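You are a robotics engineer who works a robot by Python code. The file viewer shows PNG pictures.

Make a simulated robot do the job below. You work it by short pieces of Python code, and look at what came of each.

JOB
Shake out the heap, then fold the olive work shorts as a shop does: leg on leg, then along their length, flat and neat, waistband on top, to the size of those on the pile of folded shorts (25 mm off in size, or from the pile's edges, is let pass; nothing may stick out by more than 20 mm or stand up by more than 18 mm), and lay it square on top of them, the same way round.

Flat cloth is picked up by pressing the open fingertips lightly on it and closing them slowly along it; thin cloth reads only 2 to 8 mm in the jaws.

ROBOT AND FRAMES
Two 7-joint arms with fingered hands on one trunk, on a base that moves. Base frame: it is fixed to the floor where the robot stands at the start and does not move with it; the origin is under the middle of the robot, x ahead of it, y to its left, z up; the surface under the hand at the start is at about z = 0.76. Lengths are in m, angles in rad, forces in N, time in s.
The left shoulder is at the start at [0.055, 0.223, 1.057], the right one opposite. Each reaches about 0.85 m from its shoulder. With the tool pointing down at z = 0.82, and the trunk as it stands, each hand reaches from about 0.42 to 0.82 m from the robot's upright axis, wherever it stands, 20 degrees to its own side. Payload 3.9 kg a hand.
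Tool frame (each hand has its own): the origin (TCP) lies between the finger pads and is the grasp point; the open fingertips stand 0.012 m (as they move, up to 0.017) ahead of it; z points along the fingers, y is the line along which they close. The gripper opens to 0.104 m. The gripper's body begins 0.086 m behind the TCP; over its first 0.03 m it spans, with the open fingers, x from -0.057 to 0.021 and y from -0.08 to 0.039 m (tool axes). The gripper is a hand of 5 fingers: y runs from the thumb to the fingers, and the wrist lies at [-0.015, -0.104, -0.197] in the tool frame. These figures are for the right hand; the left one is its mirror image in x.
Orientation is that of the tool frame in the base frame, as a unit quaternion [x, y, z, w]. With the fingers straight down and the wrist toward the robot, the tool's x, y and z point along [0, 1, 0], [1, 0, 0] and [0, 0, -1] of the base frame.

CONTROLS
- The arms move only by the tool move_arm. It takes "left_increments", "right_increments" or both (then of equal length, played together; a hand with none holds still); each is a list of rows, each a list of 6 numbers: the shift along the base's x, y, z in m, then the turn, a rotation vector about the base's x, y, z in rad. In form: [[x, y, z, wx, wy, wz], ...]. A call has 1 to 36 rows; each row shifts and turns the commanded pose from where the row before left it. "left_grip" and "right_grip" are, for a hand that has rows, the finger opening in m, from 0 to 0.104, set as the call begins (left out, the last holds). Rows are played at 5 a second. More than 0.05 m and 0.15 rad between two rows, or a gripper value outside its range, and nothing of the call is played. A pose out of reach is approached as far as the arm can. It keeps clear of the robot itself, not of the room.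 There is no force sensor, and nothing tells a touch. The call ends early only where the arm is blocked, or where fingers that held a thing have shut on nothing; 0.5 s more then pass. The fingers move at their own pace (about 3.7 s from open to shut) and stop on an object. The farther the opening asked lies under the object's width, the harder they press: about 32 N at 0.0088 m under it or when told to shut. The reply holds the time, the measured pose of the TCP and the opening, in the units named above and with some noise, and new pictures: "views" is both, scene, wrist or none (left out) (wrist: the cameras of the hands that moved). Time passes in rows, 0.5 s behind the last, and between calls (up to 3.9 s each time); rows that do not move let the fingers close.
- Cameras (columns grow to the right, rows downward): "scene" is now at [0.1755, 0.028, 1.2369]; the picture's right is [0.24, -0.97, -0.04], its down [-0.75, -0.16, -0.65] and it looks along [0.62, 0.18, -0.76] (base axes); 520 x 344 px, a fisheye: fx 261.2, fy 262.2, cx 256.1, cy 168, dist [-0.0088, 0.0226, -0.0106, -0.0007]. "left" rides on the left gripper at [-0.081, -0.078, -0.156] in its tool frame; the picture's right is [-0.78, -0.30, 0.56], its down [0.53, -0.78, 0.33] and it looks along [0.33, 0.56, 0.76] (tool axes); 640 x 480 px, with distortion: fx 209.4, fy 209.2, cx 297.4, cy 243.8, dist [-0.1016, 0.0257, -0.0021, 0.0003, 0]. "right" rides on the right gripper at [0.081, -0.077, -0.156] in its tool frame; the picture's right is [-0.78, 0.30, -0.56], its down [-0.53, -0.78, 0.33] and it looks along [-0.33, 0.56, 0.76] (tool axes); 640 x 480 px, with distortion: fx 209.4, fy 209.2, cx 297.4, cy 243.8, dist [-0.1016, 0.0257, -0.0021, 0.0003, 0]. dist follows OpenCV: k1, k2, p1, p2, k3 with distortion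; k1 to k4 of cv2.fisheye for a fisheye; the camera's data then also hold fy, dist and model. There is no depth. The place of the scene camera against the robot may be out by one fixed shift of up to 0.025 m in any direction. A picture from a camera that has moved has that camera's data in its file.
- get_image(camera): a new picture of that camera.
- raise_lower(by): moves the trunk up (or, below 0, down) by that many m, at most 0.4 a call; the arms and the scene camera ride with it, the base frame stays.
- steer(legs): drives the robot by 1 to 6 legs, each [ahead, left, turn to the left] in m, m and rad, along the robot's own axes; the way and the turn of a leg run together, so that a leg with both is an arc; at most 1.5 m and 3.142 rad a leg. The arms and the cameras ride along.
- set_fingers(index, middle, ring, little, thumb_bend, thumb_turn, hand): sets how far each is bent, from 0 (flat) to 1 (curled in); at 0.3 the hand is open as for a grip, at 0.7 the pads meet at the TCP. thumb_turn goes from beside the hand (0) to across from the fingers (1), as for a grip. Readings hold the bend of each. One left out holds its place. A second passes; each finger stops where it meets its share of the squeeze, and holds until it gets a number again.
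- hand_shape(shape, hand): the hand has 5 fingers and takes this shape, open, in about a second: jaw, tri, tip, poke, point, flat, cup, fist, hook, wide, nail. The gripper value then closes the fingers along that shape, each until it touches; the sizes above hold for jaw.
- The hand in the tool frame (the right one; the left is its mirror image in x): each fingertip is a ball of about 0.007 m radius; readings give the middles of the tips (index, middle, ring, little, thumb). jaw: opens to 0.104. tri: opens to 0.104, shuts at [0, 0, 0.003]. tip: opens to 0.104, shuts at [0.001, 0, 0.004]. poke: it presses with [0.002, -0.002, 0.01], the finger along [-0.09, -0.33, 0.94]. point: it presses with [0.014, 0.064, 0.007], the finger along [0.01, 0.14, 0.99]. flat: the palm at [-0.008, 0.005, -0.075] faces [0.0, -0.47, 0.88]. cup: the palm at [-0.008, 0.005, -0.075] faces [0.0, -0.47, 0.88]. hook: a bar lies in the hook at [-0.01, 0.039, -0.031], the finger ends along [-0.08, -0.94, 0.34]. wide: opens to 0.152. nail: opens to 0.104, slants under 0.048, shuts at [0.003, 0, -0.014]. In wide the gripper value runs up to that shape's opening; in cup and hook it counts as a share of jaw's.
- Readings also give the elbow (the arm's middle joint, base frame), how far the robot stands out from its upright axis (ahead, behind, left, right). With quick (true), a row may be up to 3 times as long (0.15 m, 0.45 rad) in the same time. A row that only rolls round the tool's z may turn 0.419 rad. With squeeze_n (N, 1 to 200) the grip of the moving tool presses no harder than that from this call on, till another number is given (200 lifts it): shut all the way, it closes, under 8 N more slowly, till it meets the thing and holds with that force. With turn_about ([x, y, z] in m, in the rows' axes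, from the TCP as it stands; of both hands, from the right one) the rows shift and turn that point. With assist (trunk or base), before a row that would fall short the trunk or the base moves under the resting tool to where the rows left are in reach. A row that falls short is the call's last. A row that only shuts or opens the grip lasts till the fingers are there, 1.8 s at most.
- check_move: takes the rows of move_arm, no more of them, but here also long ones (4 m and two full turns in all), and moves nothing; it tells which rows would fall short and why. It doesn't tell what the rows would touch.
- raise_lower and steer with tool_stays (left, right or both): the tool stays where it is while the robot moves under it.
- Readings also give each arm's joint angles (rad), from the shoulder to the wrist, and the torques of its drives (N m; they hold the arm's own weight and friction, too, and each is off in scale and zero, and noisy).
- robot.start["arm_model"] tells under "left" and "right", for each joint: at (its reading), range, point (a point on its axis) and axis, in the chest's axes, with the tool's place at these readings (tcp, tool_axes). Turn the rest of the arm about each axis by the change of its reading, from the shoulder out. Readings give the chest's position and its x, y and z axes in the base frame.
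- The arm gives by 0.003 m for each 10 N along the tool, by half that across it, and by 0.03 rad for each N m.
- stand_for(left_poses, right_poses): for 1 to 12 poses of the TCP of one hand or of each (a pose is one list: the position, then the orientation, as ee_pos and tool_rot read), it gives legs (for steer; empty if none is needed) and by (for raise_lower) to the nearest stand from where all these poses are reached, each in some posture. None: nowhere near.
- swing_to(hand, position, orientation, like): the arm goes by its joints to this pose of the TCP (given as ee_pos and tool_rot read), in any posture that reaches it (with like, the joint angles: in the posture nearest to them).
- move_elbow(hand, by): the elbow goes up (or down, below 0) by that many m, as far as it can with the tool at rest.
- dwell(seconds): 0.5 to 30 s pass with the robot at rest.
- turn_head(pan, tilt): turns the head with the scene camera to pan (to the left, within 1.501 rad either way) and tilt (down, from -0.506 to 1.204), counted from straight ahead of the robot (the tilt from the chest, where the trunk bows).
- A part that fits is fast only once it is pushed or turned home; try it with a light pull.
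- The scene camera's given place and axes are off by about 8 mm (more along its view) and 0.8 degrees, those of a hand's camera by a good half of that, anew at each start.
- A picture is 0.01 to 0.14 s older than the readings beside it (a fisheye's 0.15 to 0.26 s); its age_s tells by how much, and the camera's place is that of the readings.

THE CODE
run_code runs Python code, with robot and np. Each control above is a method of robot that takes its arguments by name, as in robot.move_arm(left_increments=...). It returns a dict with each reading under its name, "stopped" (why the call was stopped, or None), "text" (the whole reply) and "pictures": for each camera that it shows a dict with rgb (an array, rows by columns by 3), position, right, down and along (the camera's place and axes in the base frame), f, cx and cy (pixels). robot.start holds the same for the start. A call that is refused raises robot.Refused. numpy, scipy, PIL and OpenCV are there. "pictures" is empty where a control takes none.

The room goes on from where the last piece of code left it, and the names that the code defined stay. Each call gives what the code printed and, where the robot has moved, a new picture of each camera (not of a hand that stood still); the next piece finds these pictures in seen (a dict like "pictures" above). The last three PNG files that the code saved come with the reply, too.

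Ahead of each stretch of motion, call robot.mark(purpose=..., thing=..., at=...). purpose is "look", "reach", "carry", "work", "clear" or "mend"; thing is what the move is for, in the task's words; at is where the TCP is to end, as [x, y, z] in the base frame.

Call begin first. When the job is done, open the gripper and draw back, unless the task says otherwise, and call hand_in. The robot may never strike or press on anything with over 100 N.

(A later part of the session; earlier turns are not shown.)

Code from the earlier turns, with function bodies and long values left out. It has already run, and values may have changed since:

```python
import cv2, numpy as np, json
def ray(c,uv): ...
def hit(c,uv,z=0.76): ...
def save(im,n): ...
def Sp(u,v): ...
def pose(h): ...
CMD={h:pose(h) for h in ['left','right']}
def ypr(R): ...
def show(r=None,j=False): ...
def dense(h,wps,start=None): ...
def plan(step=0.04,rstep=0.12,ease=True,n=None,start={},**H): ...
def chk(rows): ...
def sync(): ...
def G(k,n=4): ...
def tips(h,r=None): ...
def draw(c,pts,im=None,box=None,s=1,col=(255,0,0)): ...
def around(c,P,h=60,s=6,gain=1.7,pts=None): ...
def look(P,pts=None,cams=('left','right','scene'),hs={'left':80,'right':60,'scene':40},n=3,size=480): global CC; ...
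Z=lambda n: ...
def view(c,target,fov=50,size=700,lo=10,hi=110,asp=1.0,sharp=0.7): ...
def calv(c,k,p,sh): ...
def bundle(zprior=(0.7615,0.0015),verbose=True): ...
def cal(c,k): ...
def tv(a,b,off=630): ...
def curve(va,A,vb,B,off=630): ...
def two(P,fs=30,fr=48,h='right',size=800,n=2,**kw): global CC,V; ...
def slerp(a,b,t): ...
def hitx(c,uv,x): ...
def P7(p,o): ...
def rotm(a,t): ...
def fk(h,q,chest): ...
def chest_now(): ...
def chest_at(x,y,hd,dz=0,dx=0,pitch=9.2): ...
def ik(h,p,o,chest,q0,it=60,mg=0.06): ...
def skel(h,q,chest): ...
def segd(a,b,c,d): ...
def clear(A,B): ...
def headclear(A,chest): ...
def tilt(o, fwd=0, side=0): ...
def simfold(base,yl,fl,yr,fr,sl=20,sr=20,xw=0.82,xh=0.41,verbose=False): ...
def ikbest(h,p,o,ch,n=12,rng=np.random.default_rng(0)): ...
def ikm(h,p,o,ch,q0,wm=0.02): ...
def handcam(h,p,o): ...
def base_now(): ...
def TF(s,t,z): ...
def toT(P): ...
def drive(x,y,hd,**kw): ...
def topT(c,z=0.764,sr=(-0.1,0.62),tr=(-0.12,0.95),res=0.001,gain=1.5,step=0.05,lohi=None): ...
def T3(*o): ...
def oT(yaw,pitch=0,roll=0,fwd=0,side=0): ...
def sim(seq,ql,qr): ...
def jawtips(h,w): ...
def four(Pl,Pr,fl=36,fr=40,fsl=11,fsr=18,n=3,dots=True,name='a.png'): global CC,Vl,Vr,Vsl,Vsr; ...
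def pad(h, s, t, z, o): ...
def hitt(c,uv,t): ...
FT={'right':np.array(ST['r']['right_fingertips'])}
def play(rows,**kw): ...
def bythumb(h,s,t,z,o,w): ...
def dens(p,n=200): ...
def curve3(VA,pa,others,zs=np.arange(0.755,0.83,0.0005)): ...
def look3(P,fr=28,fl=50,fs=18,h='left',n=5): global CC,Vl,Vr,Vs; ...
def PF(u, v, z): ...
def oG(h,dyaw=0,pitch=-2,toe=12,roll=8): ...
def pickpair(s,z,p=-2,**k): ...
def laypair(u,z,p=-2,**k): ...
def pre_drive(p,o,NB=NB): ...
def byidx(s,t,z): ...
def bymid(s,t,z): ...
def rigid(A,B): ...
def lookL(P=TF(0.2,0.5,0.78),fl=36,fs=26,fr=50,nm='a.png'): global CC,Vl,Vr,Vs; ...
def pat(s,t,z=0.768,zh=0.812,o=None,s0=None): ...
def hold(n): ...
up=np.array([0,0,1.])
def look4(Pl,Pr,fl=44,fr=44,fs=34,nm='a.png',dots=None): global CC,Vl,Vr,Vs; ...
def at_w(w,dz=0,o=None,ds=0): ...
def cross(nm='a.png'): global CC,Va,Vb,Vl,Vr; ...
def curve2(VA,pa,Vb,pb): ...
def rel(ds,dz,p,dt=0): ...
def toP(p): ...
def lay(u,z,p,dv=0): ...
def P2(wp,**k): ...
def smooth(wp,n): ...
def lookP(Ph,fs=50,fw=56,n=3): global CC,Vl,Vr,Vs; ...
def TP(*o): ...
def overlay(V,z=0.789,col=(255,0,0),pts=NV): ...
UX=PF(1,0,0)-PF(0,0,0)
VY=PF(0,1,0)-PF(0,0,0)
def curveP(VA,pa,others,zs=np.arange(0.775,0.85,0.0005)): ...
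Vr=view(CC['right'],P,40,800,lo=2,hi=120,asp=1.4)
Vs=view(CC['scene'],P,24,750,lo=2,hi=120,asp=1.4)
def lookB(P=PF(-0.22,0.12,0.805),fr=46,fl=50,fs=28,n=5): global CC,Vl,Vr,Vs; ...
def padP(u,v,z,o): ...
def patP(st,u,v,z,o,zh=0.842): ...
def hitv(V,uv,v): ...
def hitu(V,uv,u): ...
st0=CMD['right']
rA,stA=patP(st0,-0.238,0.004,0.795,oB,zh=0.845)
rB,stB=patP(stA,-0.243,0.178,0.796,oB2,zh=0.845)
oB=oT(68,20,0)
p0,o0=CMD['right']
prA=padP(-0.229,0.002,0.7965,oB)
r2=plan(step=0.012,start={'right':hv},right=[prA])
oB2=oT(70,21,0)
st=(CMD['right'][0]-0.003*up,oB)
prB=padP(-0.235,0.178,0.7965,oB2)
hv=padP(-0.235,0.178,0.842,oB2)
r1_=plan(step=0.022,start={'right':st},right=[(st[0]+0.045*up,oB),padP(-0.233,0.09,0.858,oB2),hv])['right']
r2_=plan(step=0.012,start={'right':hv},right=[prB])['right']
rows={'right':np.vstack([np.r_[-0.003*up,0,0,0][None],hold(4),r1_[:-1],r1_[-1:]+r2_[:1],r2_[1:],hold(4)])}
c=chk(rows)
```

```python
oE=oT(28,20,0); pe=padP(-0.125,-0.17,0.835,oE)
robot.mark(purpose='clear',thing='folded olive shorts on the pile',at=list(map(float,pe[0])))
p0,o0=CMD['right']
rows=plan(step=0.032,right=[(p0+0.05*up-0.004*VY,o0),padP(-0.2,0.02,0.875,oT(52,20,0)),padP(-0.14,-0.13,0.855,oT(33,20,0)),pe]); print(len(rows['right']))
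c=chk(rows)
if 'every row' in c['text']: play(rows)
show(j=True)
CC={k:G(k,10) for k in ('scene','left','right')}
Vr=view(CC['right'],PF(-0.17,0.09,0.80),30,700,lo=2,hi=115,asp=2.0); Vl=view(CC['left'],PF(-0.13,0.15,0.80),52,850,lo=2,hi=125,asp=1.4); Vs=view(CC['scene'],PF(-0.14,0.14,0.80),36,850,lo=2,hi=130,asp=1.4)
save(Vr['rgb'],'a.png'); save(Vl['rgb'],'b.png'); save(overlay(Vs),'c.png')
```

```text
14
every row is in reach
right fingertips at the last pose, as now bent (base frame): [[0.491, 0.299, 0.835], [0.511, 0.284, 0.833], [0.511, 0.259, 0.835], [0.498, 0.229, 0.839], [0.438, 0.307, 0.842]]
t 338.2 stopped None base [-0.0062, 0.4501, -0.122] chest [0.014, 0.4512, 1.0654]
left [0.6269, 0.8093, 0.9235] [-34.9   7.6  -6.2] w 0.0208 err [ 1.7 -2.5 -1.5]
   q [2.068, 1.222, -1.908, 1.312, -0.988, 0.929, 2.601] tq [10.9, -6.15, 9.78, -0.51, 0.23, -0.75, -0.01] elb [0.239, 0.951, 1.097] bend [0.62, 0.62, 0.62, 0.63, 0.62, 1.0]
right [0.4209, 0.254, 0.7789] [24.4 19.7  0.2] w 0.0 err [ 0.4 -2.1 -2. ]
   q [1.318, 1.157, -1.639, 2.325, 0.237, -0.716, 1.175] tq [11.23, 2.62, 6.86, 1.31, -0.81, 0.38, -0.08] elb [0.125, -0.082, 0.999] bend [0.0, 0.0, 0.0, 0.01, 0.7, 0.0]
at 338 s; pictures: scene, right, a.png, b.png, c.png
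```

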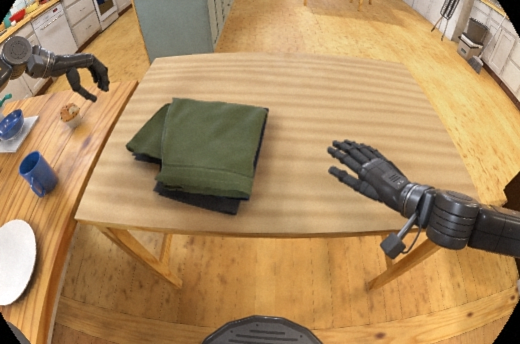

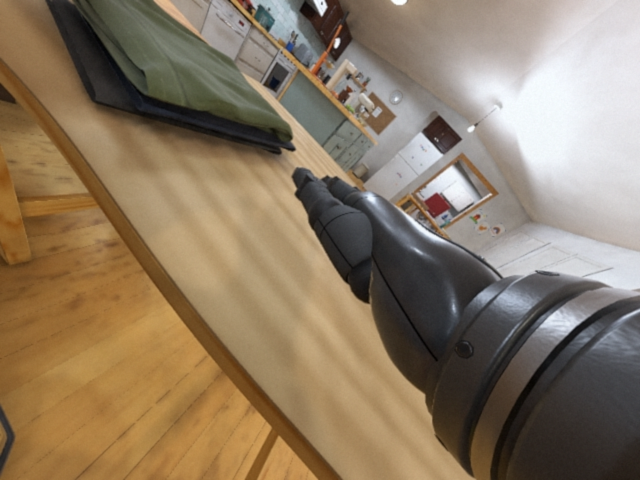

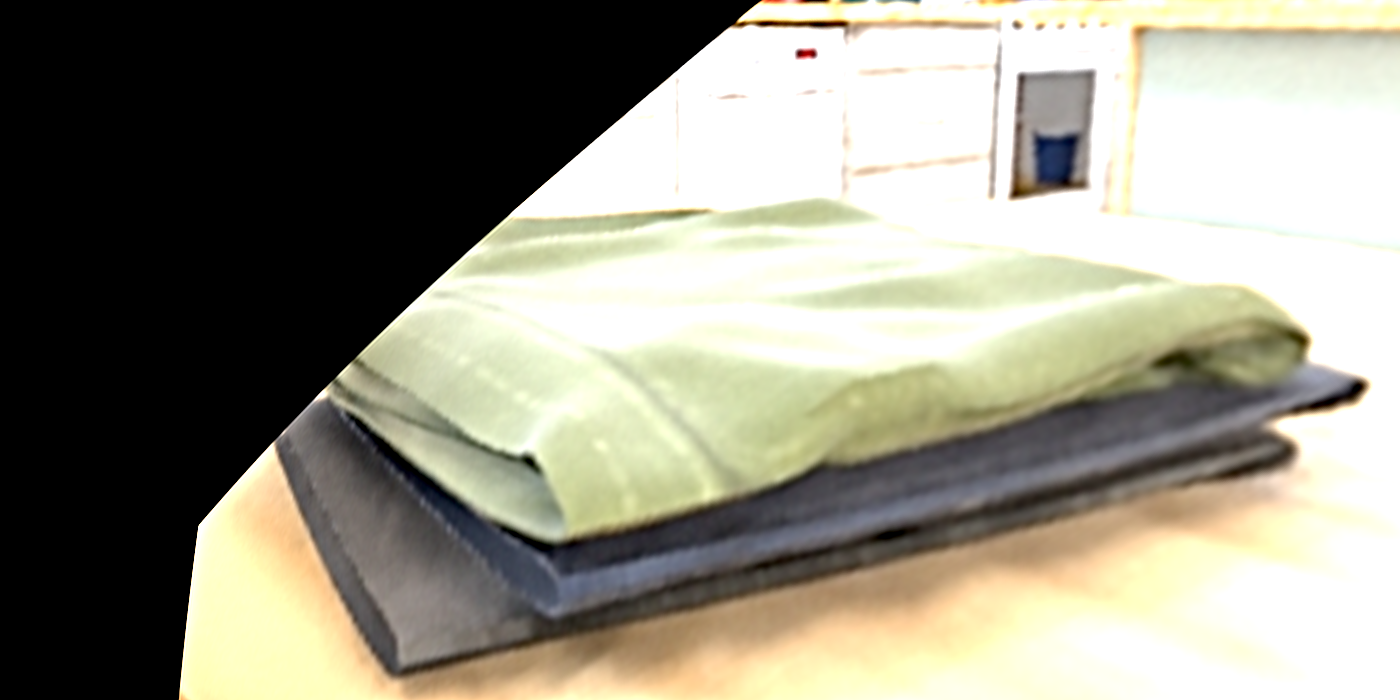

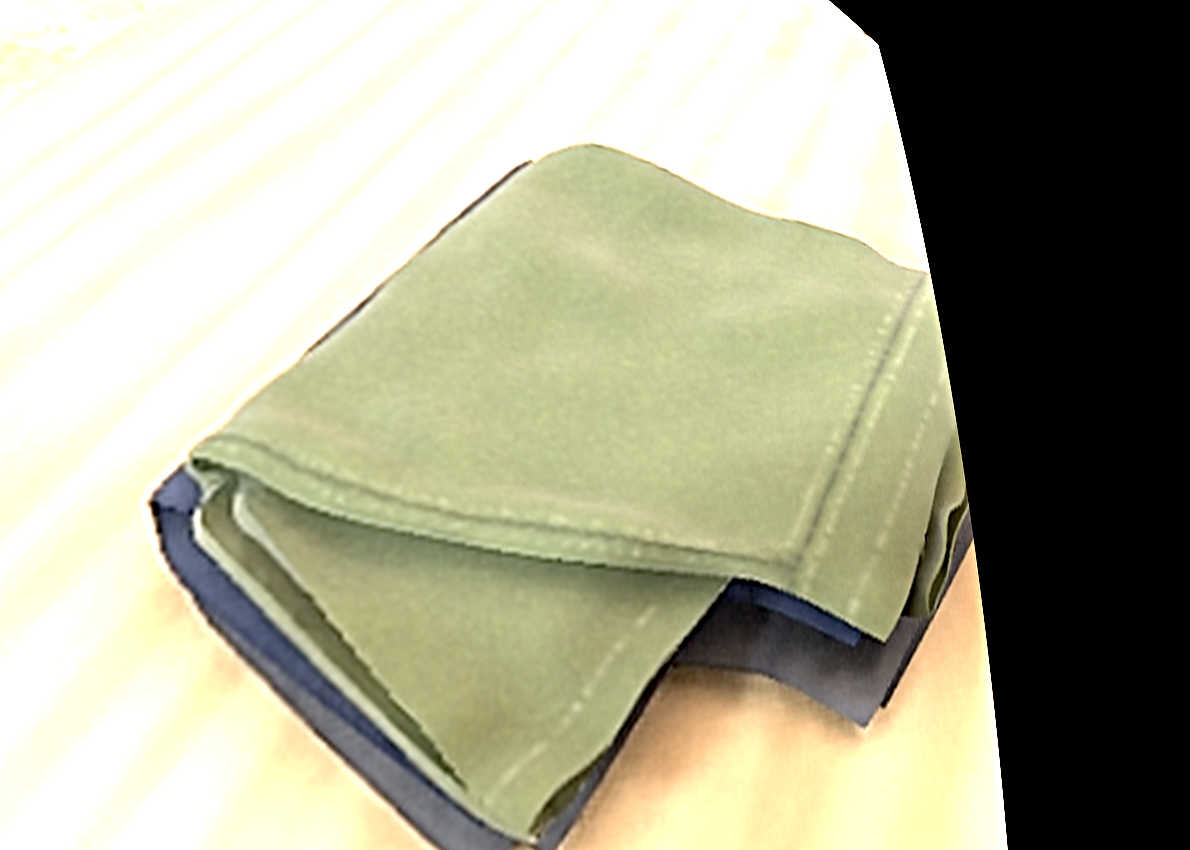

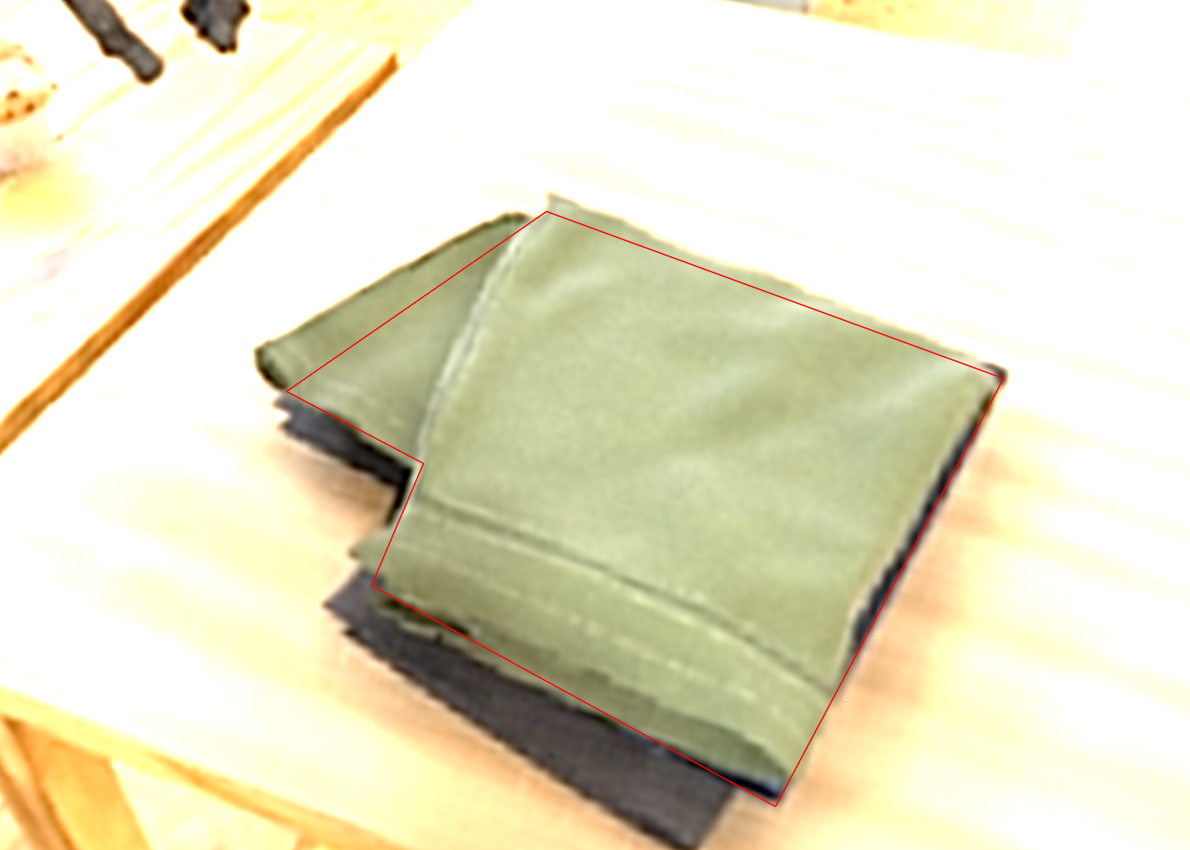

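```python
print('navy WR',TP((Vr,(556,582)),(Vs,(778,802))),'navy FR',TP((Vr,(1368,384)),(Vs,(1008,375))),'navy WL',TP((Vl,(856,643)),(Vs,(372,586))))
print('band right',TP((Vr,(566,538)),(Vs,(790,782))))
print('band top',TP((Vr,(533,457)),(Vs,(735,733))))
print('fold R',TP((Vr,(1308,342)),(Vs,(995,378)),(Vl,(590,143))))
print('fold L',TP((Vl,(188,456)),(Vs,(550,195))))
print('outer corner',TP((Vl,(885,641)),(Vs,(349,553))))
print('inner corner',TP((Vl,(928,616)),(Vs,(372,600))))
print('hem top',TP((Vl,(530,838)),(Vs,(256,352))))
print('band seam L',TP((Vl,(800,562)),(Vs,(425,497))))
print('leg far-left',TP((Vl,(196,525)),(Vs,(515,214))))
print('sil right edge',hitv(Vr,[(1235,286),(1150,285),(940,365),(850,378),(533,457)],0.005).round(3))
print('sil far',hitu(Vr,[(1100,265),(1000,247),(900,228)],-0.03).round(3),'left end',hitv(Vr,[(820,199),(700,211)],0.235).round(3),hitv(Vr,[(520,218),(620,215)],0.275).round(3))
print('side seam'); curveP(Vl,[(240,440),(300,468),(400,495),(520,517),(650,542),(760,558)],[(Vs,[(550,215),(515,262),(480,320),(452,385),(432,445),(425,497)])])
print('band seam'); curveP(Vl,[(815,520),(845,440),(880,365),(915,295)],[(Vs,[(425,497),(520,533),(620,575),(710,613),(780,660),(830,695)])])
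curveP(Vr,[(450,294),(520,316),(600,352),(660,395),(720,468)],[(Vs,[(425,497),(520,533),(620,575),(710,613),(780,660),(830,695)])])
```

```text
navy WR (array([-0.2592, -0.0154,  0.7877]), array([0.0005, 0.0005])) navy FR (array([ 0.0069, -0.0043,  0.7895]), array([0.0007, 0.0007])) navy WL (array([-0.2568,  0.1763,  0.7818]), array([0.0009, 0.0009]))
band right (array([-0.2566, -0.0171,  0.7978]), array([0.0015, 0.0015]))
band top (array([-0.2541,  0.007 ,  0.8065]), array([0.001, 0.001]))
fold R (array([-0.0288, -0.0075,  0.8109]), array([0.0037, 0.0043, 0.0023]))
fold L (array([-0.0107,  0.2519,  0.811 ]), array([0.0007, 0.0007]))
outer corner (array([-0.2627,  0.1823,  0.8038]), array([0.0009, 0.0009]))
inner corner (array([-0.273 ,  0.1621,  0.798 ]), array([0.0006, 0.0006]))
hem top (array([-0.1961,  0.2961,  0.8106]), array([0.0017, 0.0017]))
band seam L (array([-0.2261,  0.1718,  0.8096]), array([0.0019, 0.0019]))
leg far-left (array([-0.0242,  0.2679,  0.7982]), array([0.0016, 0.0016]))
sil right edge [[-0.046  0.005  0.822]
 [-0.079  0.005  0.826]
 [-0.149  0.005  0.813]
 [-0.176  0.005  0.813]
 [-0.256  0.005  0.807]]
sil far [[-0.03   0.071  0.816]
 [-0.03   0.12   0.814]
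 [-0.03   0.18   0.813]] left end [[-0.032  0.235  0.818]
 [-0.091  0.235  0.817]] [[-0.155  0.275  0.813]
 [-0.109  0.275  0.811]]
side seam
(240, 440) [-0.026  0.238  0.817] [5.5]
(300, 468) [-0.052  0.235  0.813] [0.4]
(400, 495) [-0.093  0.225  0.814] [0.3]
(520, 517) [-0.136  0.211  0.816] [0.3]
(650, 542) [-0.18   0.195  0.813] [0.1]
(760, 558) [-0.215  0.177  0.807] [0.2]
band seam
(815, 520) [-0.226  0.157  0.814] [0.3]
(845, 440) [-0.222  0.117  0.814] [0.2]
(880, 365) [-0.22   0.074  0.816] [0.2]
(915, 295) [-0.219  0.023  0.815] [0.1]
(450, 294) [-0.222  0.163  0.808] [0.4]
(520, 316) [-0.219  0.108  0.812] [0.3]
(600, 352) [-0.215  0.061  0.811] [0.3]
(660, 395) [-0.211  0.034  0.806] [0.1]
(720, 468) [-0.205  0.015  0.792] [0.3]
at 338 s; pictures: none, as the robot has not moved
```

```python
def tl(V,poly,u):  # tangent line (point, normal) in the v,z plane for silhouette pixel nearest to station u
    D=dens(poly,300); Q=hitv(V,D,0.0) if V is not Vs else np.array([toP(p) for p in hit(V,D,0.808)])
    i=np.abs(Q[:,0]-u).argmin(); c=toP(V['position'])[1:]; d=Q[i,1:]-c; d/=np.linalg.norm(d); n=np.array([-d[1],d[0]])
    if n@(np.array([0.03,0.79])-c)<0: n=-n
    return c,n
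sr=[(940,365),(1000,335),(1080,303),(1150,285),(1200,283),(1245,287),(1280,310),(1305,335)]
sl=[(560,150),(590,143),(640,160),(700,190),(760,215),(800,221),(860,240),(915,272)]
ss=[(990,385),(965,425),(935,485),(900,550),(865,605),(850,650),(830,700)]
for u in (-0.045,-0.06,-0.08,-0.1):
    L=[tl(Vr,sr,u),tl(Vl,sl,u),tl(Vs,ss,u)]
    A=np.array([np.r_[n,-1] for c,n in L]); b=np.array([n@c for c,n in L]); x=np.linalg.solve(A,b); print(u,'centre',x[:2].round(4),'r',x[2].round(4),'top',(x[1]+x[2]).round(4))
print(toP(Vr['position']).round(3),toP(Vl['position']).round(3),toP(Vs['position']).round(3))
V2=view(CC['right'],PF(-0.06,0.01,0.805),12,600,lo=2,hi=135,asp=2.0); save(V2['rgb'],'a.png')
```

```text
-0.045 centre [0.0055 0.8102] r 0.0097 top 0.8199
-0.06 centre [0.0094 0.8084] r 0.0134 top 0.8219
-0.08 centre [0.0144 0.8035] r 0.0187 top 0.8222
-0.1 centre [0.0167 0.7989] r 0.0213 top 0.8202
[-0.349 -0.239  0.897] [-0.248  0.345  1.074] [-0.501 -0.092  1.217]
at 338 s; pictures: a.png
```

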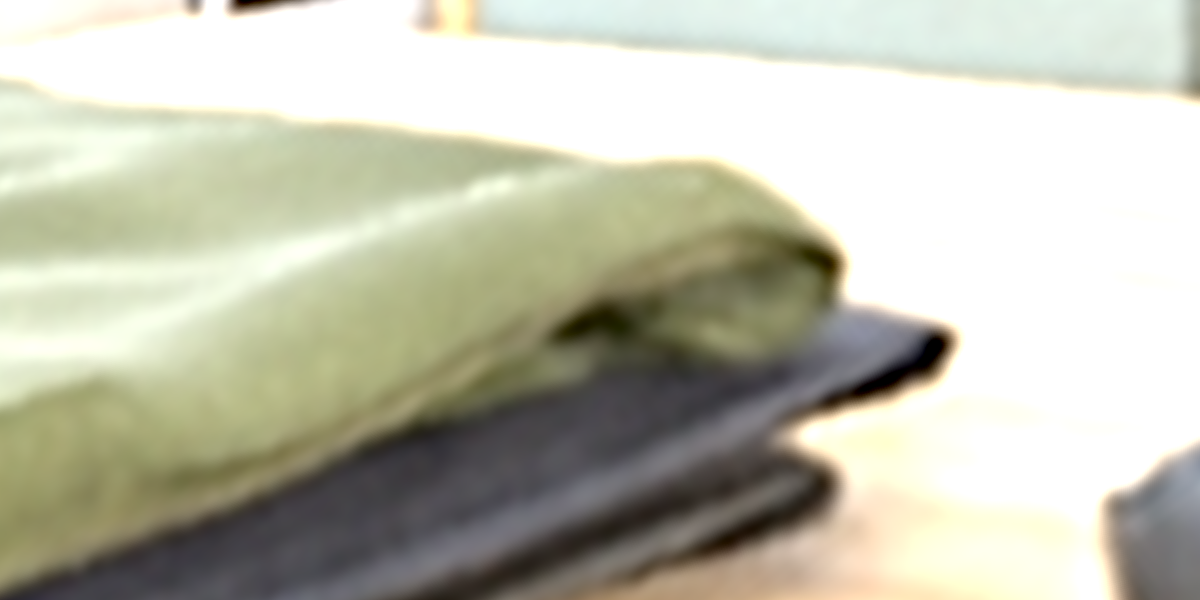

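```python
oC=oT(64,20,0)
hv=padP(-0.125,0.008,0.845,oC); pr1=padP(-0.125,0.008,0.7955,oC)
robot.mark(purpose='work',thing='centre fold of the olive shorts: pat it flat',at=list(map(float,padP(-0.06,0.008,0.796,oC)[0])))
r1_=plan(step=0.026,right=[padP(-0.125,-0.07,0.856,oT(48,20,0)),hv])['right']
r2_=plan(step=0.012,start={'right':hv},right=[pr1])['right']
r3_,st=patP(pr1,-0.058,0.008,0.796,oC,zh=0.845)
A1=np.vstack([r1_[:-1],r1_[-1:]+r2_[:1],r2_[1:],hold(3)]); A2=np.vstack([r3_,hold(3)]); print(len(A1),len(A2))
c=chk({'right':np.vstack([A1,A2])[:36]})
if 'every row' in c['text']:
    play({'right':np.vstack([A1,A2])})
show(j=True); print(np.array([toP(p) for p in tips('right')]).round(4))
lookB(P=PF(-0.12,0.10,0.805),fr=40,fl=44,fs=36,n=4); save(overlay(Vs),'c.png')
```

```text
16 14
every row is in reach
right fingertips at the last pose, as now bent (base frame): [[0.594, 0.441, 0.796], [0.618, 0.44, 0.794], [0.633, 0.421, 0.796], [0.64, 0.388, 0.799], [0.545, 0.417, 0.803]]
t 344.7 stopped None base [-0.0062, 0.45, -0.122] chest [0.0138, 0.4516, 1.0653]
left [0.6265, 0.8094, 0.9236] [-34.9   7.8  -6.1] w 0.0208 err [ 1.3 -2.4 -1.4]
   q [2.068, 1.223, -1.909, 1.314, -0.99, 0.927, 2.602] tq [10.75, -6.8, 9.98, -0.88, 0.28, -0.63, -0.06] elb [0.239, 0.951, 1.097] bend [0.62, 0.62, 0.62, 0.63, 0.62, 1.0]
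right [0.5644, 0.3646, 0.7456] [60.4 21.2  0. ] w 0.0 err [ 2.3 -1.8  3.7]
   q [1.859, 0.429, -2.367, 1.454, 0.742, 0.286, 0.915] tq [14.59, 0.18, 2.85, -2.03, -0.09, -0.7, -0.09] elb [0.31, 0.064, 1.086] bend [0.0, 0.0, 0.0, 0.01, 0.7, 0.0]
[[-0.082   0.0029  0.8036]
 [-0.0578  0.0087  0.8042]
 [-0.0396 -0.0078  0.8036]
 [-0.0239 -0.0397  0.8066]
 [-0.1236 -0.0344  0.8087]]
at 345 s; pictures: scene, right, a.png, b.png, c.png
```

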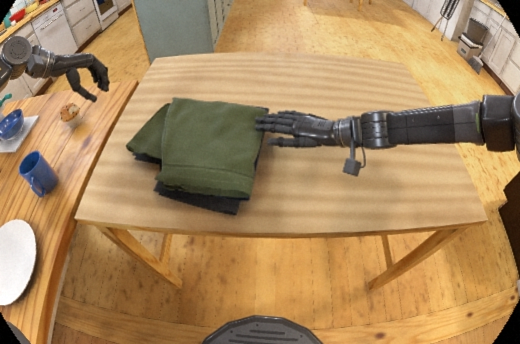

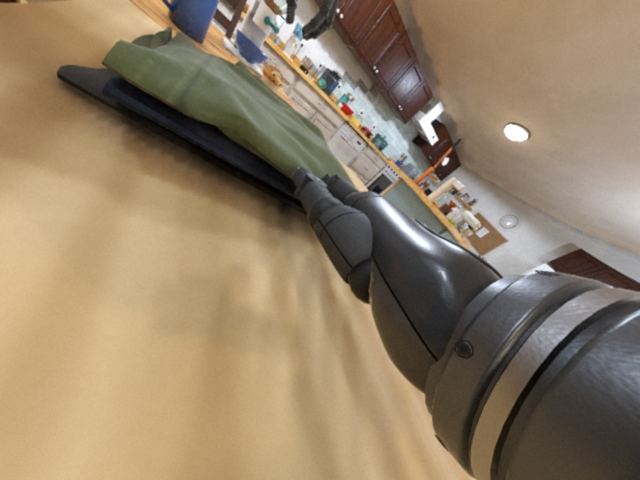

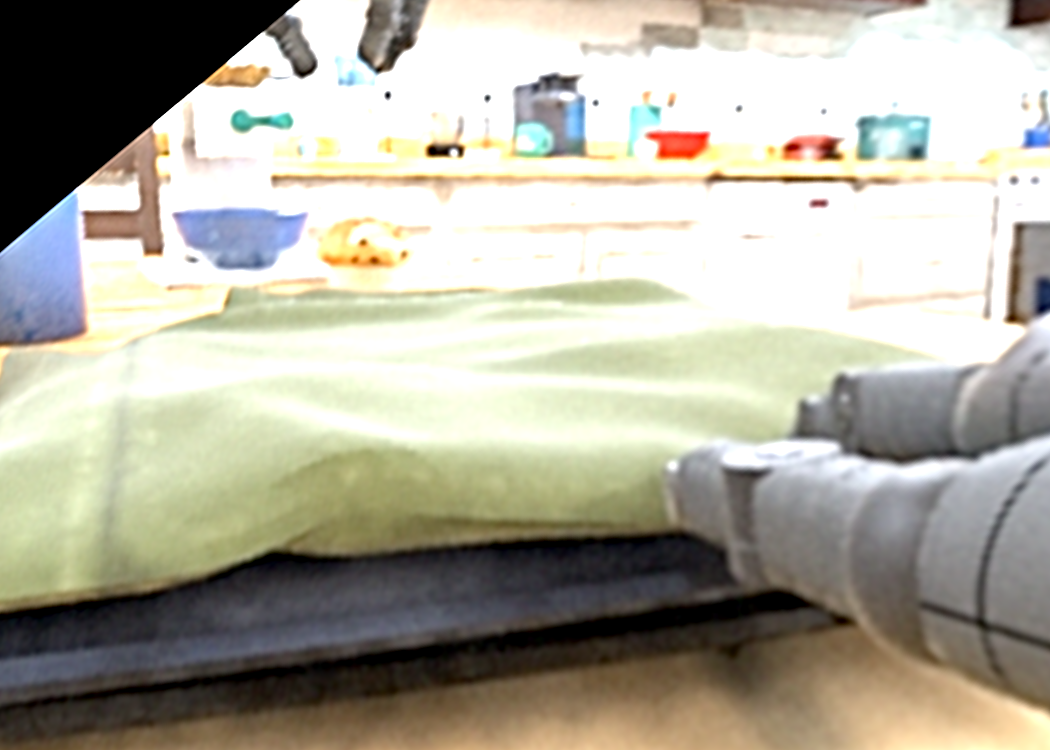

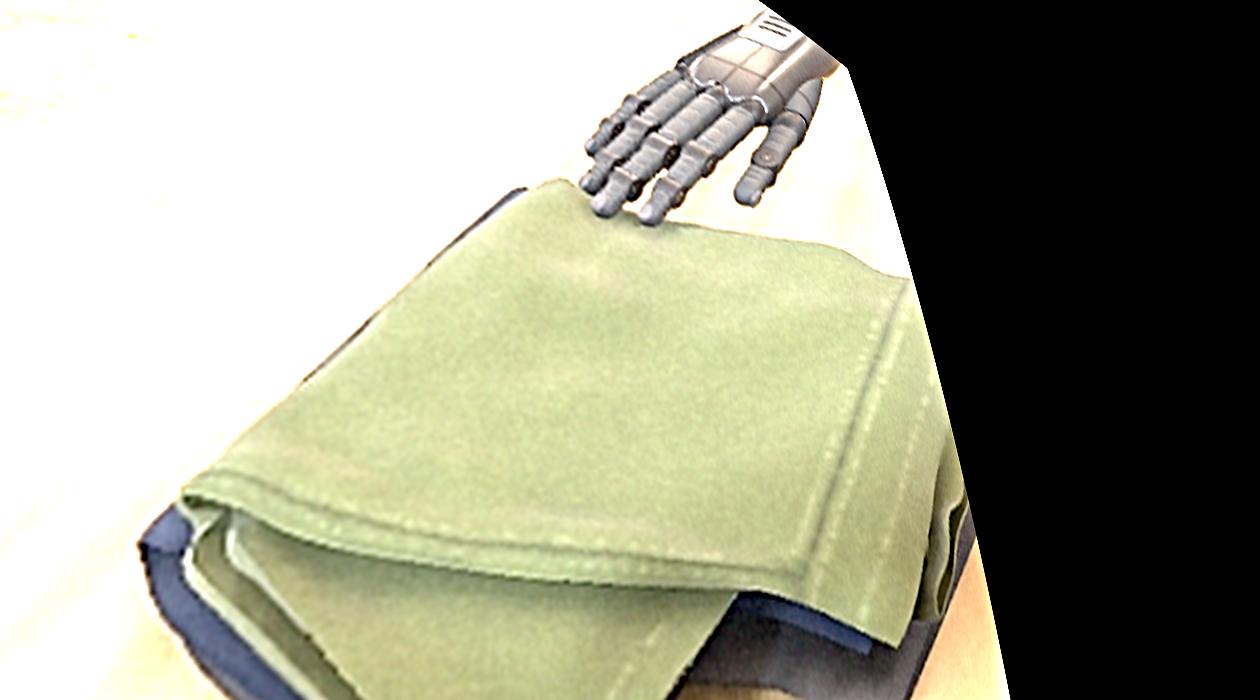

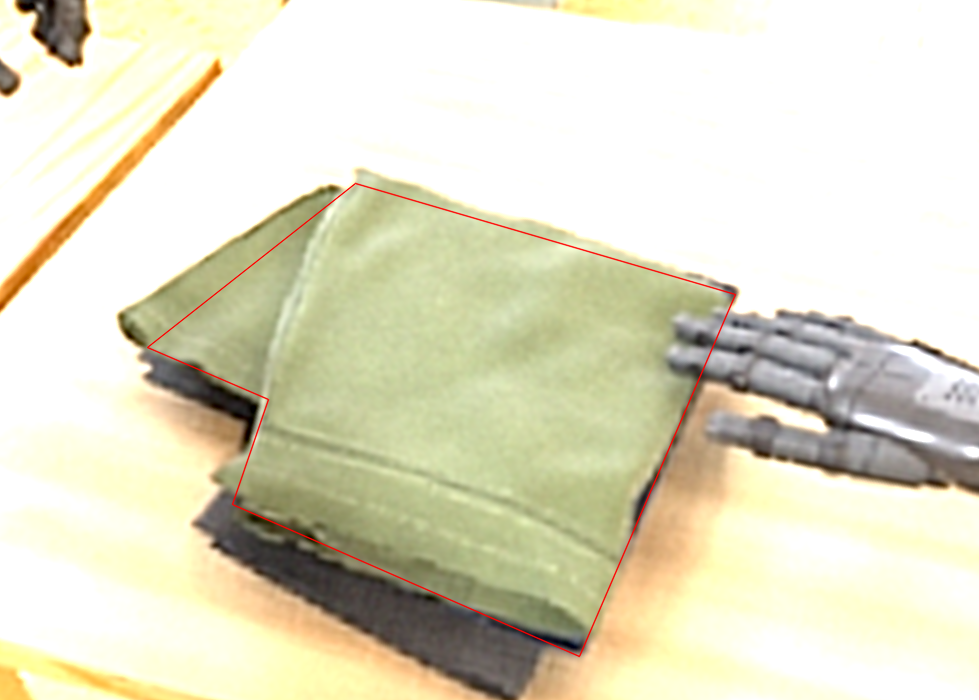

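```python
oE=oT(34,20,0); pe=padP(-0.11,-0.18,0.84,oE)
robot.mark(purpose='clear',thing='folded olive shorts on the pile',at=list(map(float,pe[0])))
p0,o0=CMD['right']
rows=plan(step=0.028,right=[(p0+0.045*up-0.005*VY,o0),padP(-0.085,-0.10,0.853,oT(48,20,0)),pe]); print(len(rows['right']))
rows['left']=0*rows['right']
c=chk(rows)
if 'every row' in c['text']: play(rows,left_grip=0.08)
show(j=True)
CC={k:G(k,10) for k in ('scene','left','right')}
Vr=view(CC['right'],PF(-0.15,0.07,0.80),28,700,lo=2,hi=125,asp=2.0); Vl=view(CC['left'],PF(-0.13,0.15,0.80),52,850,lo=2,hi=125,asp=1.4); Vs=view(CC['scene'],PF(-0.14,0.14,0.80),36,850,lo=2,hi=130,asp=1.4)
save(Vr['rgb'],'a.png'); save(Vl['rgb'],'b.png'); save(overlay(Vs),'c.png')
```

```text
10
every row is in reach
left fingertips at the last pose, as now bent (base frame): [[0.637, 0.795, 0.923], [0.647, 0.808, 0.921], [0.657, 0.823, 0.923], [0.667, 0.834, 0.934], [0.612, 0.82, 0.918]]
right fingertips at the last pose, as now bent (base frame): [[0.503, 0.284, 0.84], [0.523, 0.271, 0.841], [0.526, 0.247, 0.839], [0.515, 0.214, 0.843], [0.448, 0.286, 0.847]]
t 347.3 stopped None base [-0.0062, 0.4501, -0.122] chest [0.014, 0.4511, 1.0653]
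left [0.6269, 0.8092, 0.9236] [-34.9   7.6  -6.2] w 0.081 err [ 1.7 -2.6 -1.4]
   q [2.068, 1.222, -1.908, 1.312, -0.988, 0.929, 2.601] tq [10.31, -6.33, 9.48, -0.83, 0.31, -0.72, -0.07] elb [0.239, 0.951, 1.097] bend [0.39, 0.39, 0.39, 0.41, 0.39, 0.99]
right [0.4375, 0.2311, 0.7842] [30.7 19.7 -0.2] w 0.096 err [ 1.3 -2.6 -1.7]
   q [1.6, 1.199, -1.897, 2.22, 0.368, -0.461, 1.073] tq [12.16, 1.8, 7.18, 0.57, -0.33, 0.65, -0.08] elb [0.122, -0.088, 1.036] bend [0.0, 0.0, 0.0, 0.01, 0.7, 0.0]
at 347 s; pictures: scene, right, left, a.png, b.png, c.png
```

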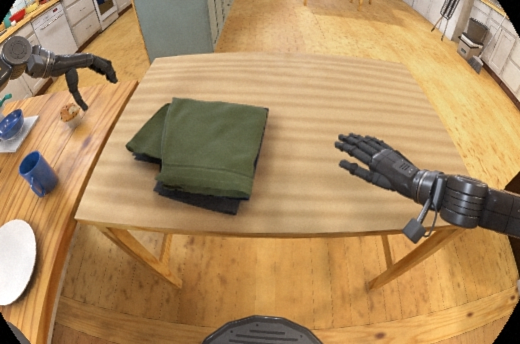

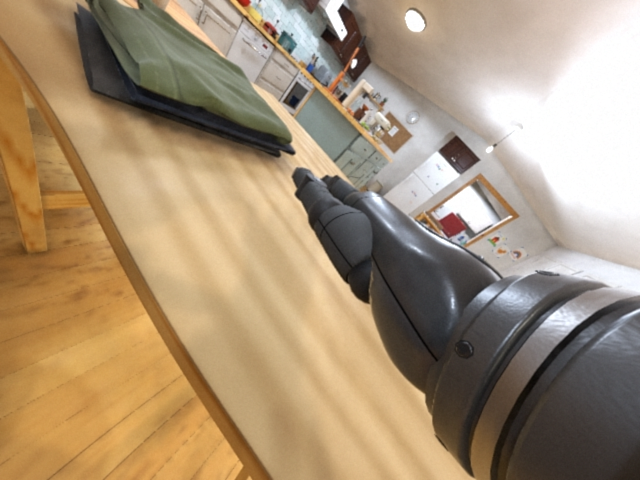

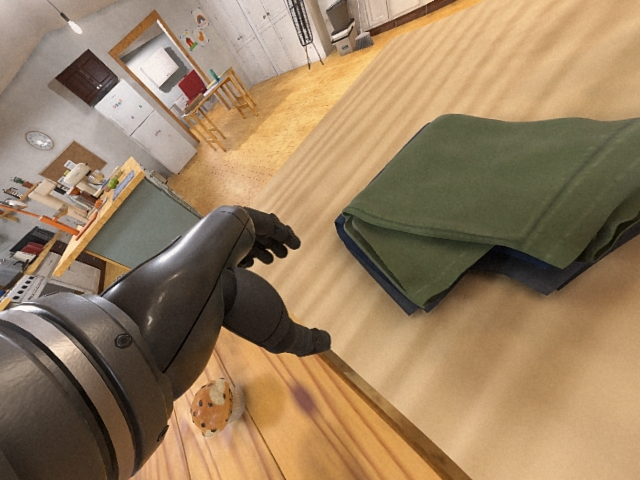

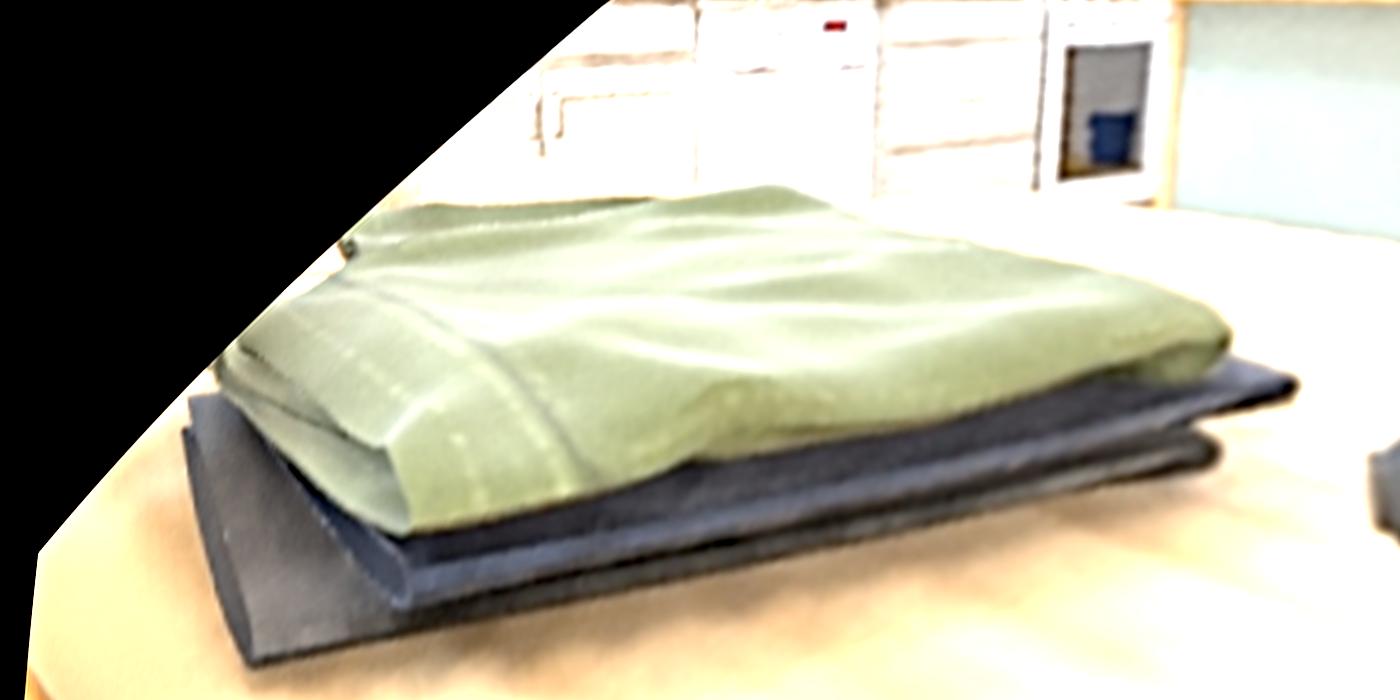

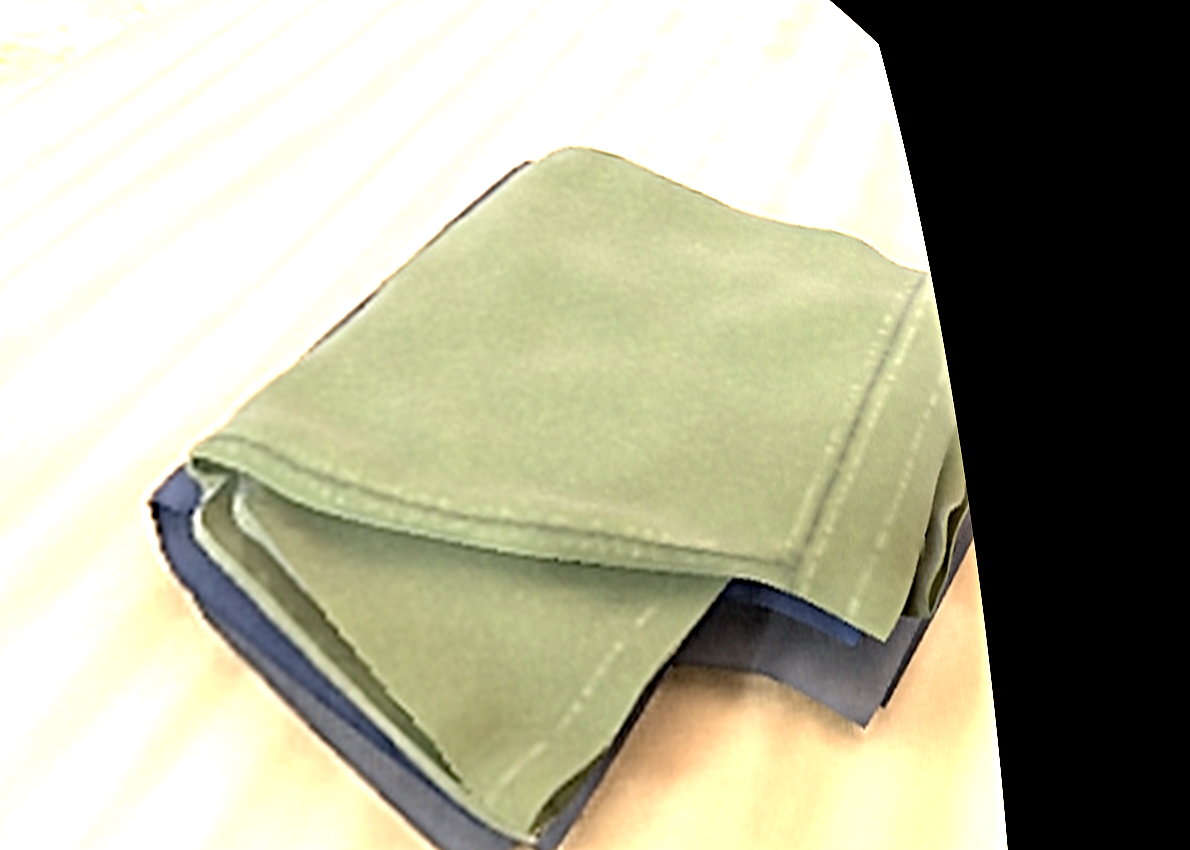

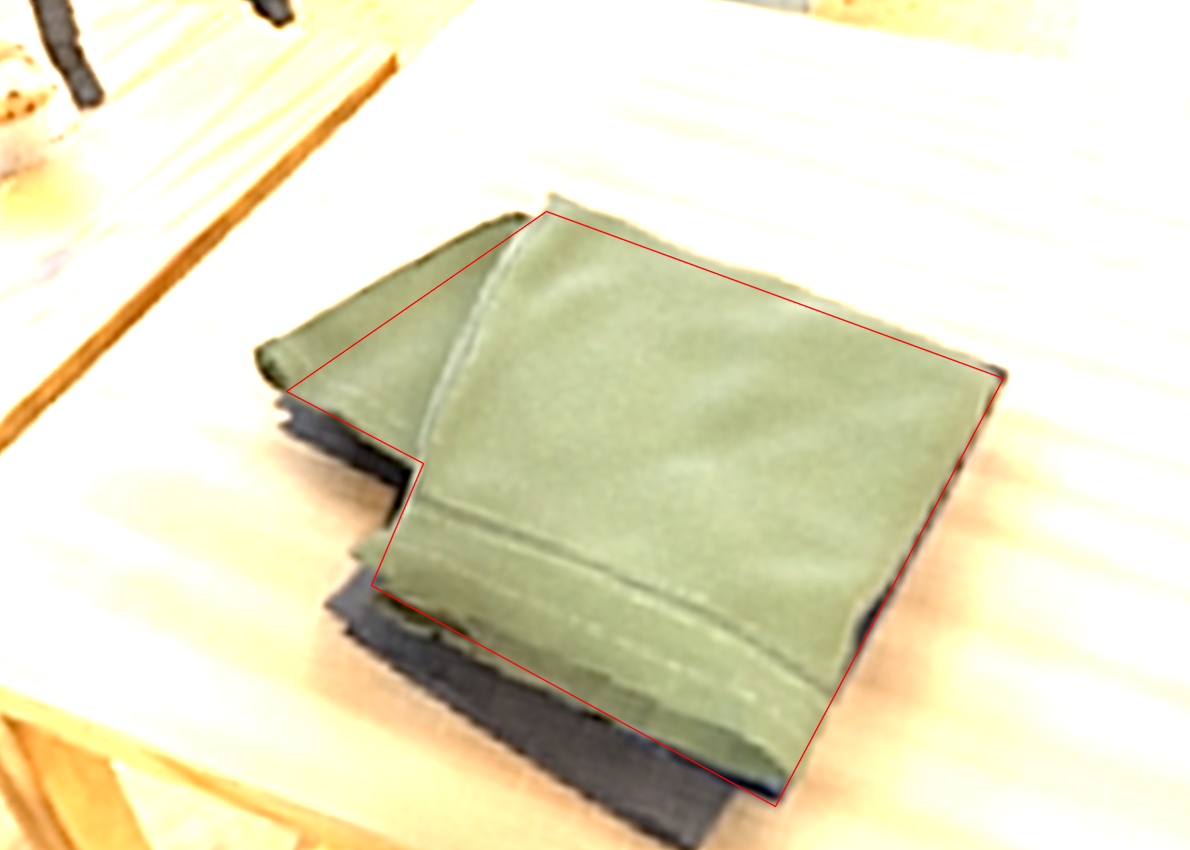

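```python
print('far sil',hitu(Vr,[(1200,300),(1130,279),(1050,260),(950,238),(870,222)],-0.035).round(3))
print('left end',hitv(Vr,[(775,186),(700,195)],0.235).round(3),'leg',hitv(Vr,[(430,204),(560,203)],0.275).round(3))
print('fold R',TP((Vr,(1230,340)),(Vs,(998,380))),'band R',TP((Vr,(410,532)),(Vs,(790,782))),'navy FR',TP((Vr,(1298,384)),(Vs,(1008,375))),'navy WR',TP((Vr,(403,578)),(Vs,(778,802))))
print('far edge'); curveP(Vl,[(250,403),(320,345),(400,272),(470,215),(530,165)],[(Vs,[(550,195),(620,220),(690,250),(780,279),(880,325),(980,366)])])
im=topT(CC['scene'],z=0.80,sr=(-0.05,0.43),tr=(0.48,0.98),res=0.0006,lohi=(5,150),gain=1); save(im,'a.png')
```

```text
far sil [[-0.035 -0.003  0.817]
 [-0.035  0.024  0.818]
 [-0.035  0.058  0.818]
 [-0.035  0.109  0.816]
 [-0.035  0.157  0.815]]
left end [[-0.031  0.235  0.818]
 [-0.066  0.235  0.816]] leg [[-0.167  0.275  0.814]
 [-0.111  0.275  0.811]]
fold R (array([-0.0214, -0.0046,  0.8064]), array([0.0024, 0.0024])) band R (array([-0.2568, -0.0174,  0.7976]), array([0.0018, 0.0018])) navy FR (array([ 0.0069, -0.0041,  0.7891]), array([0.001, 0.001])) navy WR (array([-0.2591, -0.0154,  0.7869]), array([0.0008, 0.0008]))
far edge
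(250, 403) [-0.008  0.219  0.808] [0.1]
(320, 345) [-0.007  0.178  0.806] [0.2]
(400, 272) [-0.008  0.124  0.808] [0.1]
(470, 215) [-0.001  0.062  0.798] [0.1]
(530, 165) [-0.001  0.007  0.797] [0.7]
at 347 s; pictures: a.png
```

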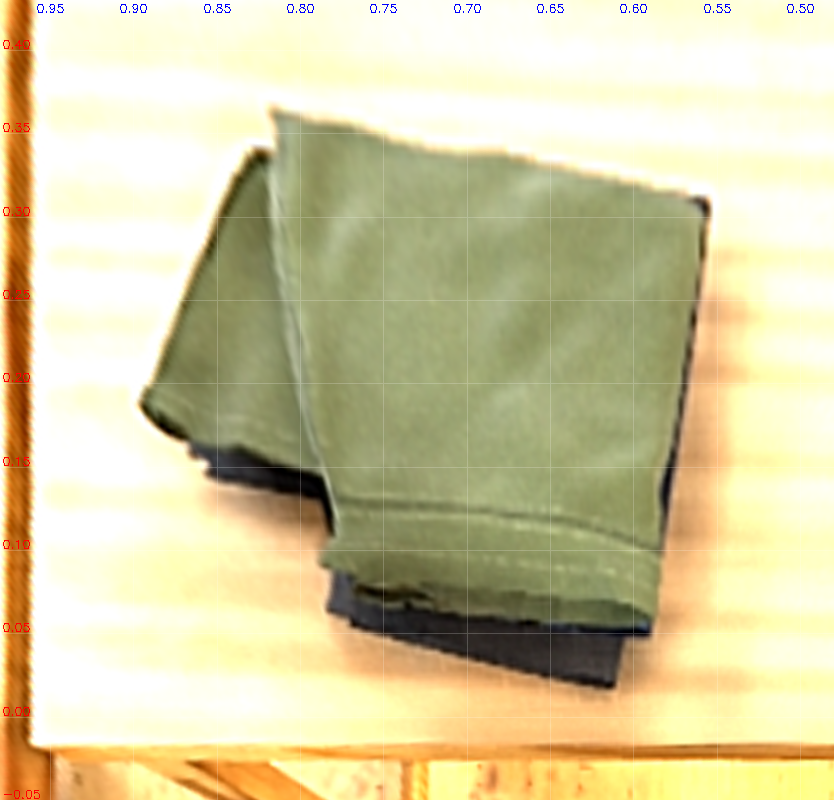

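Request:
hand_in()

```text
Handed in.
```

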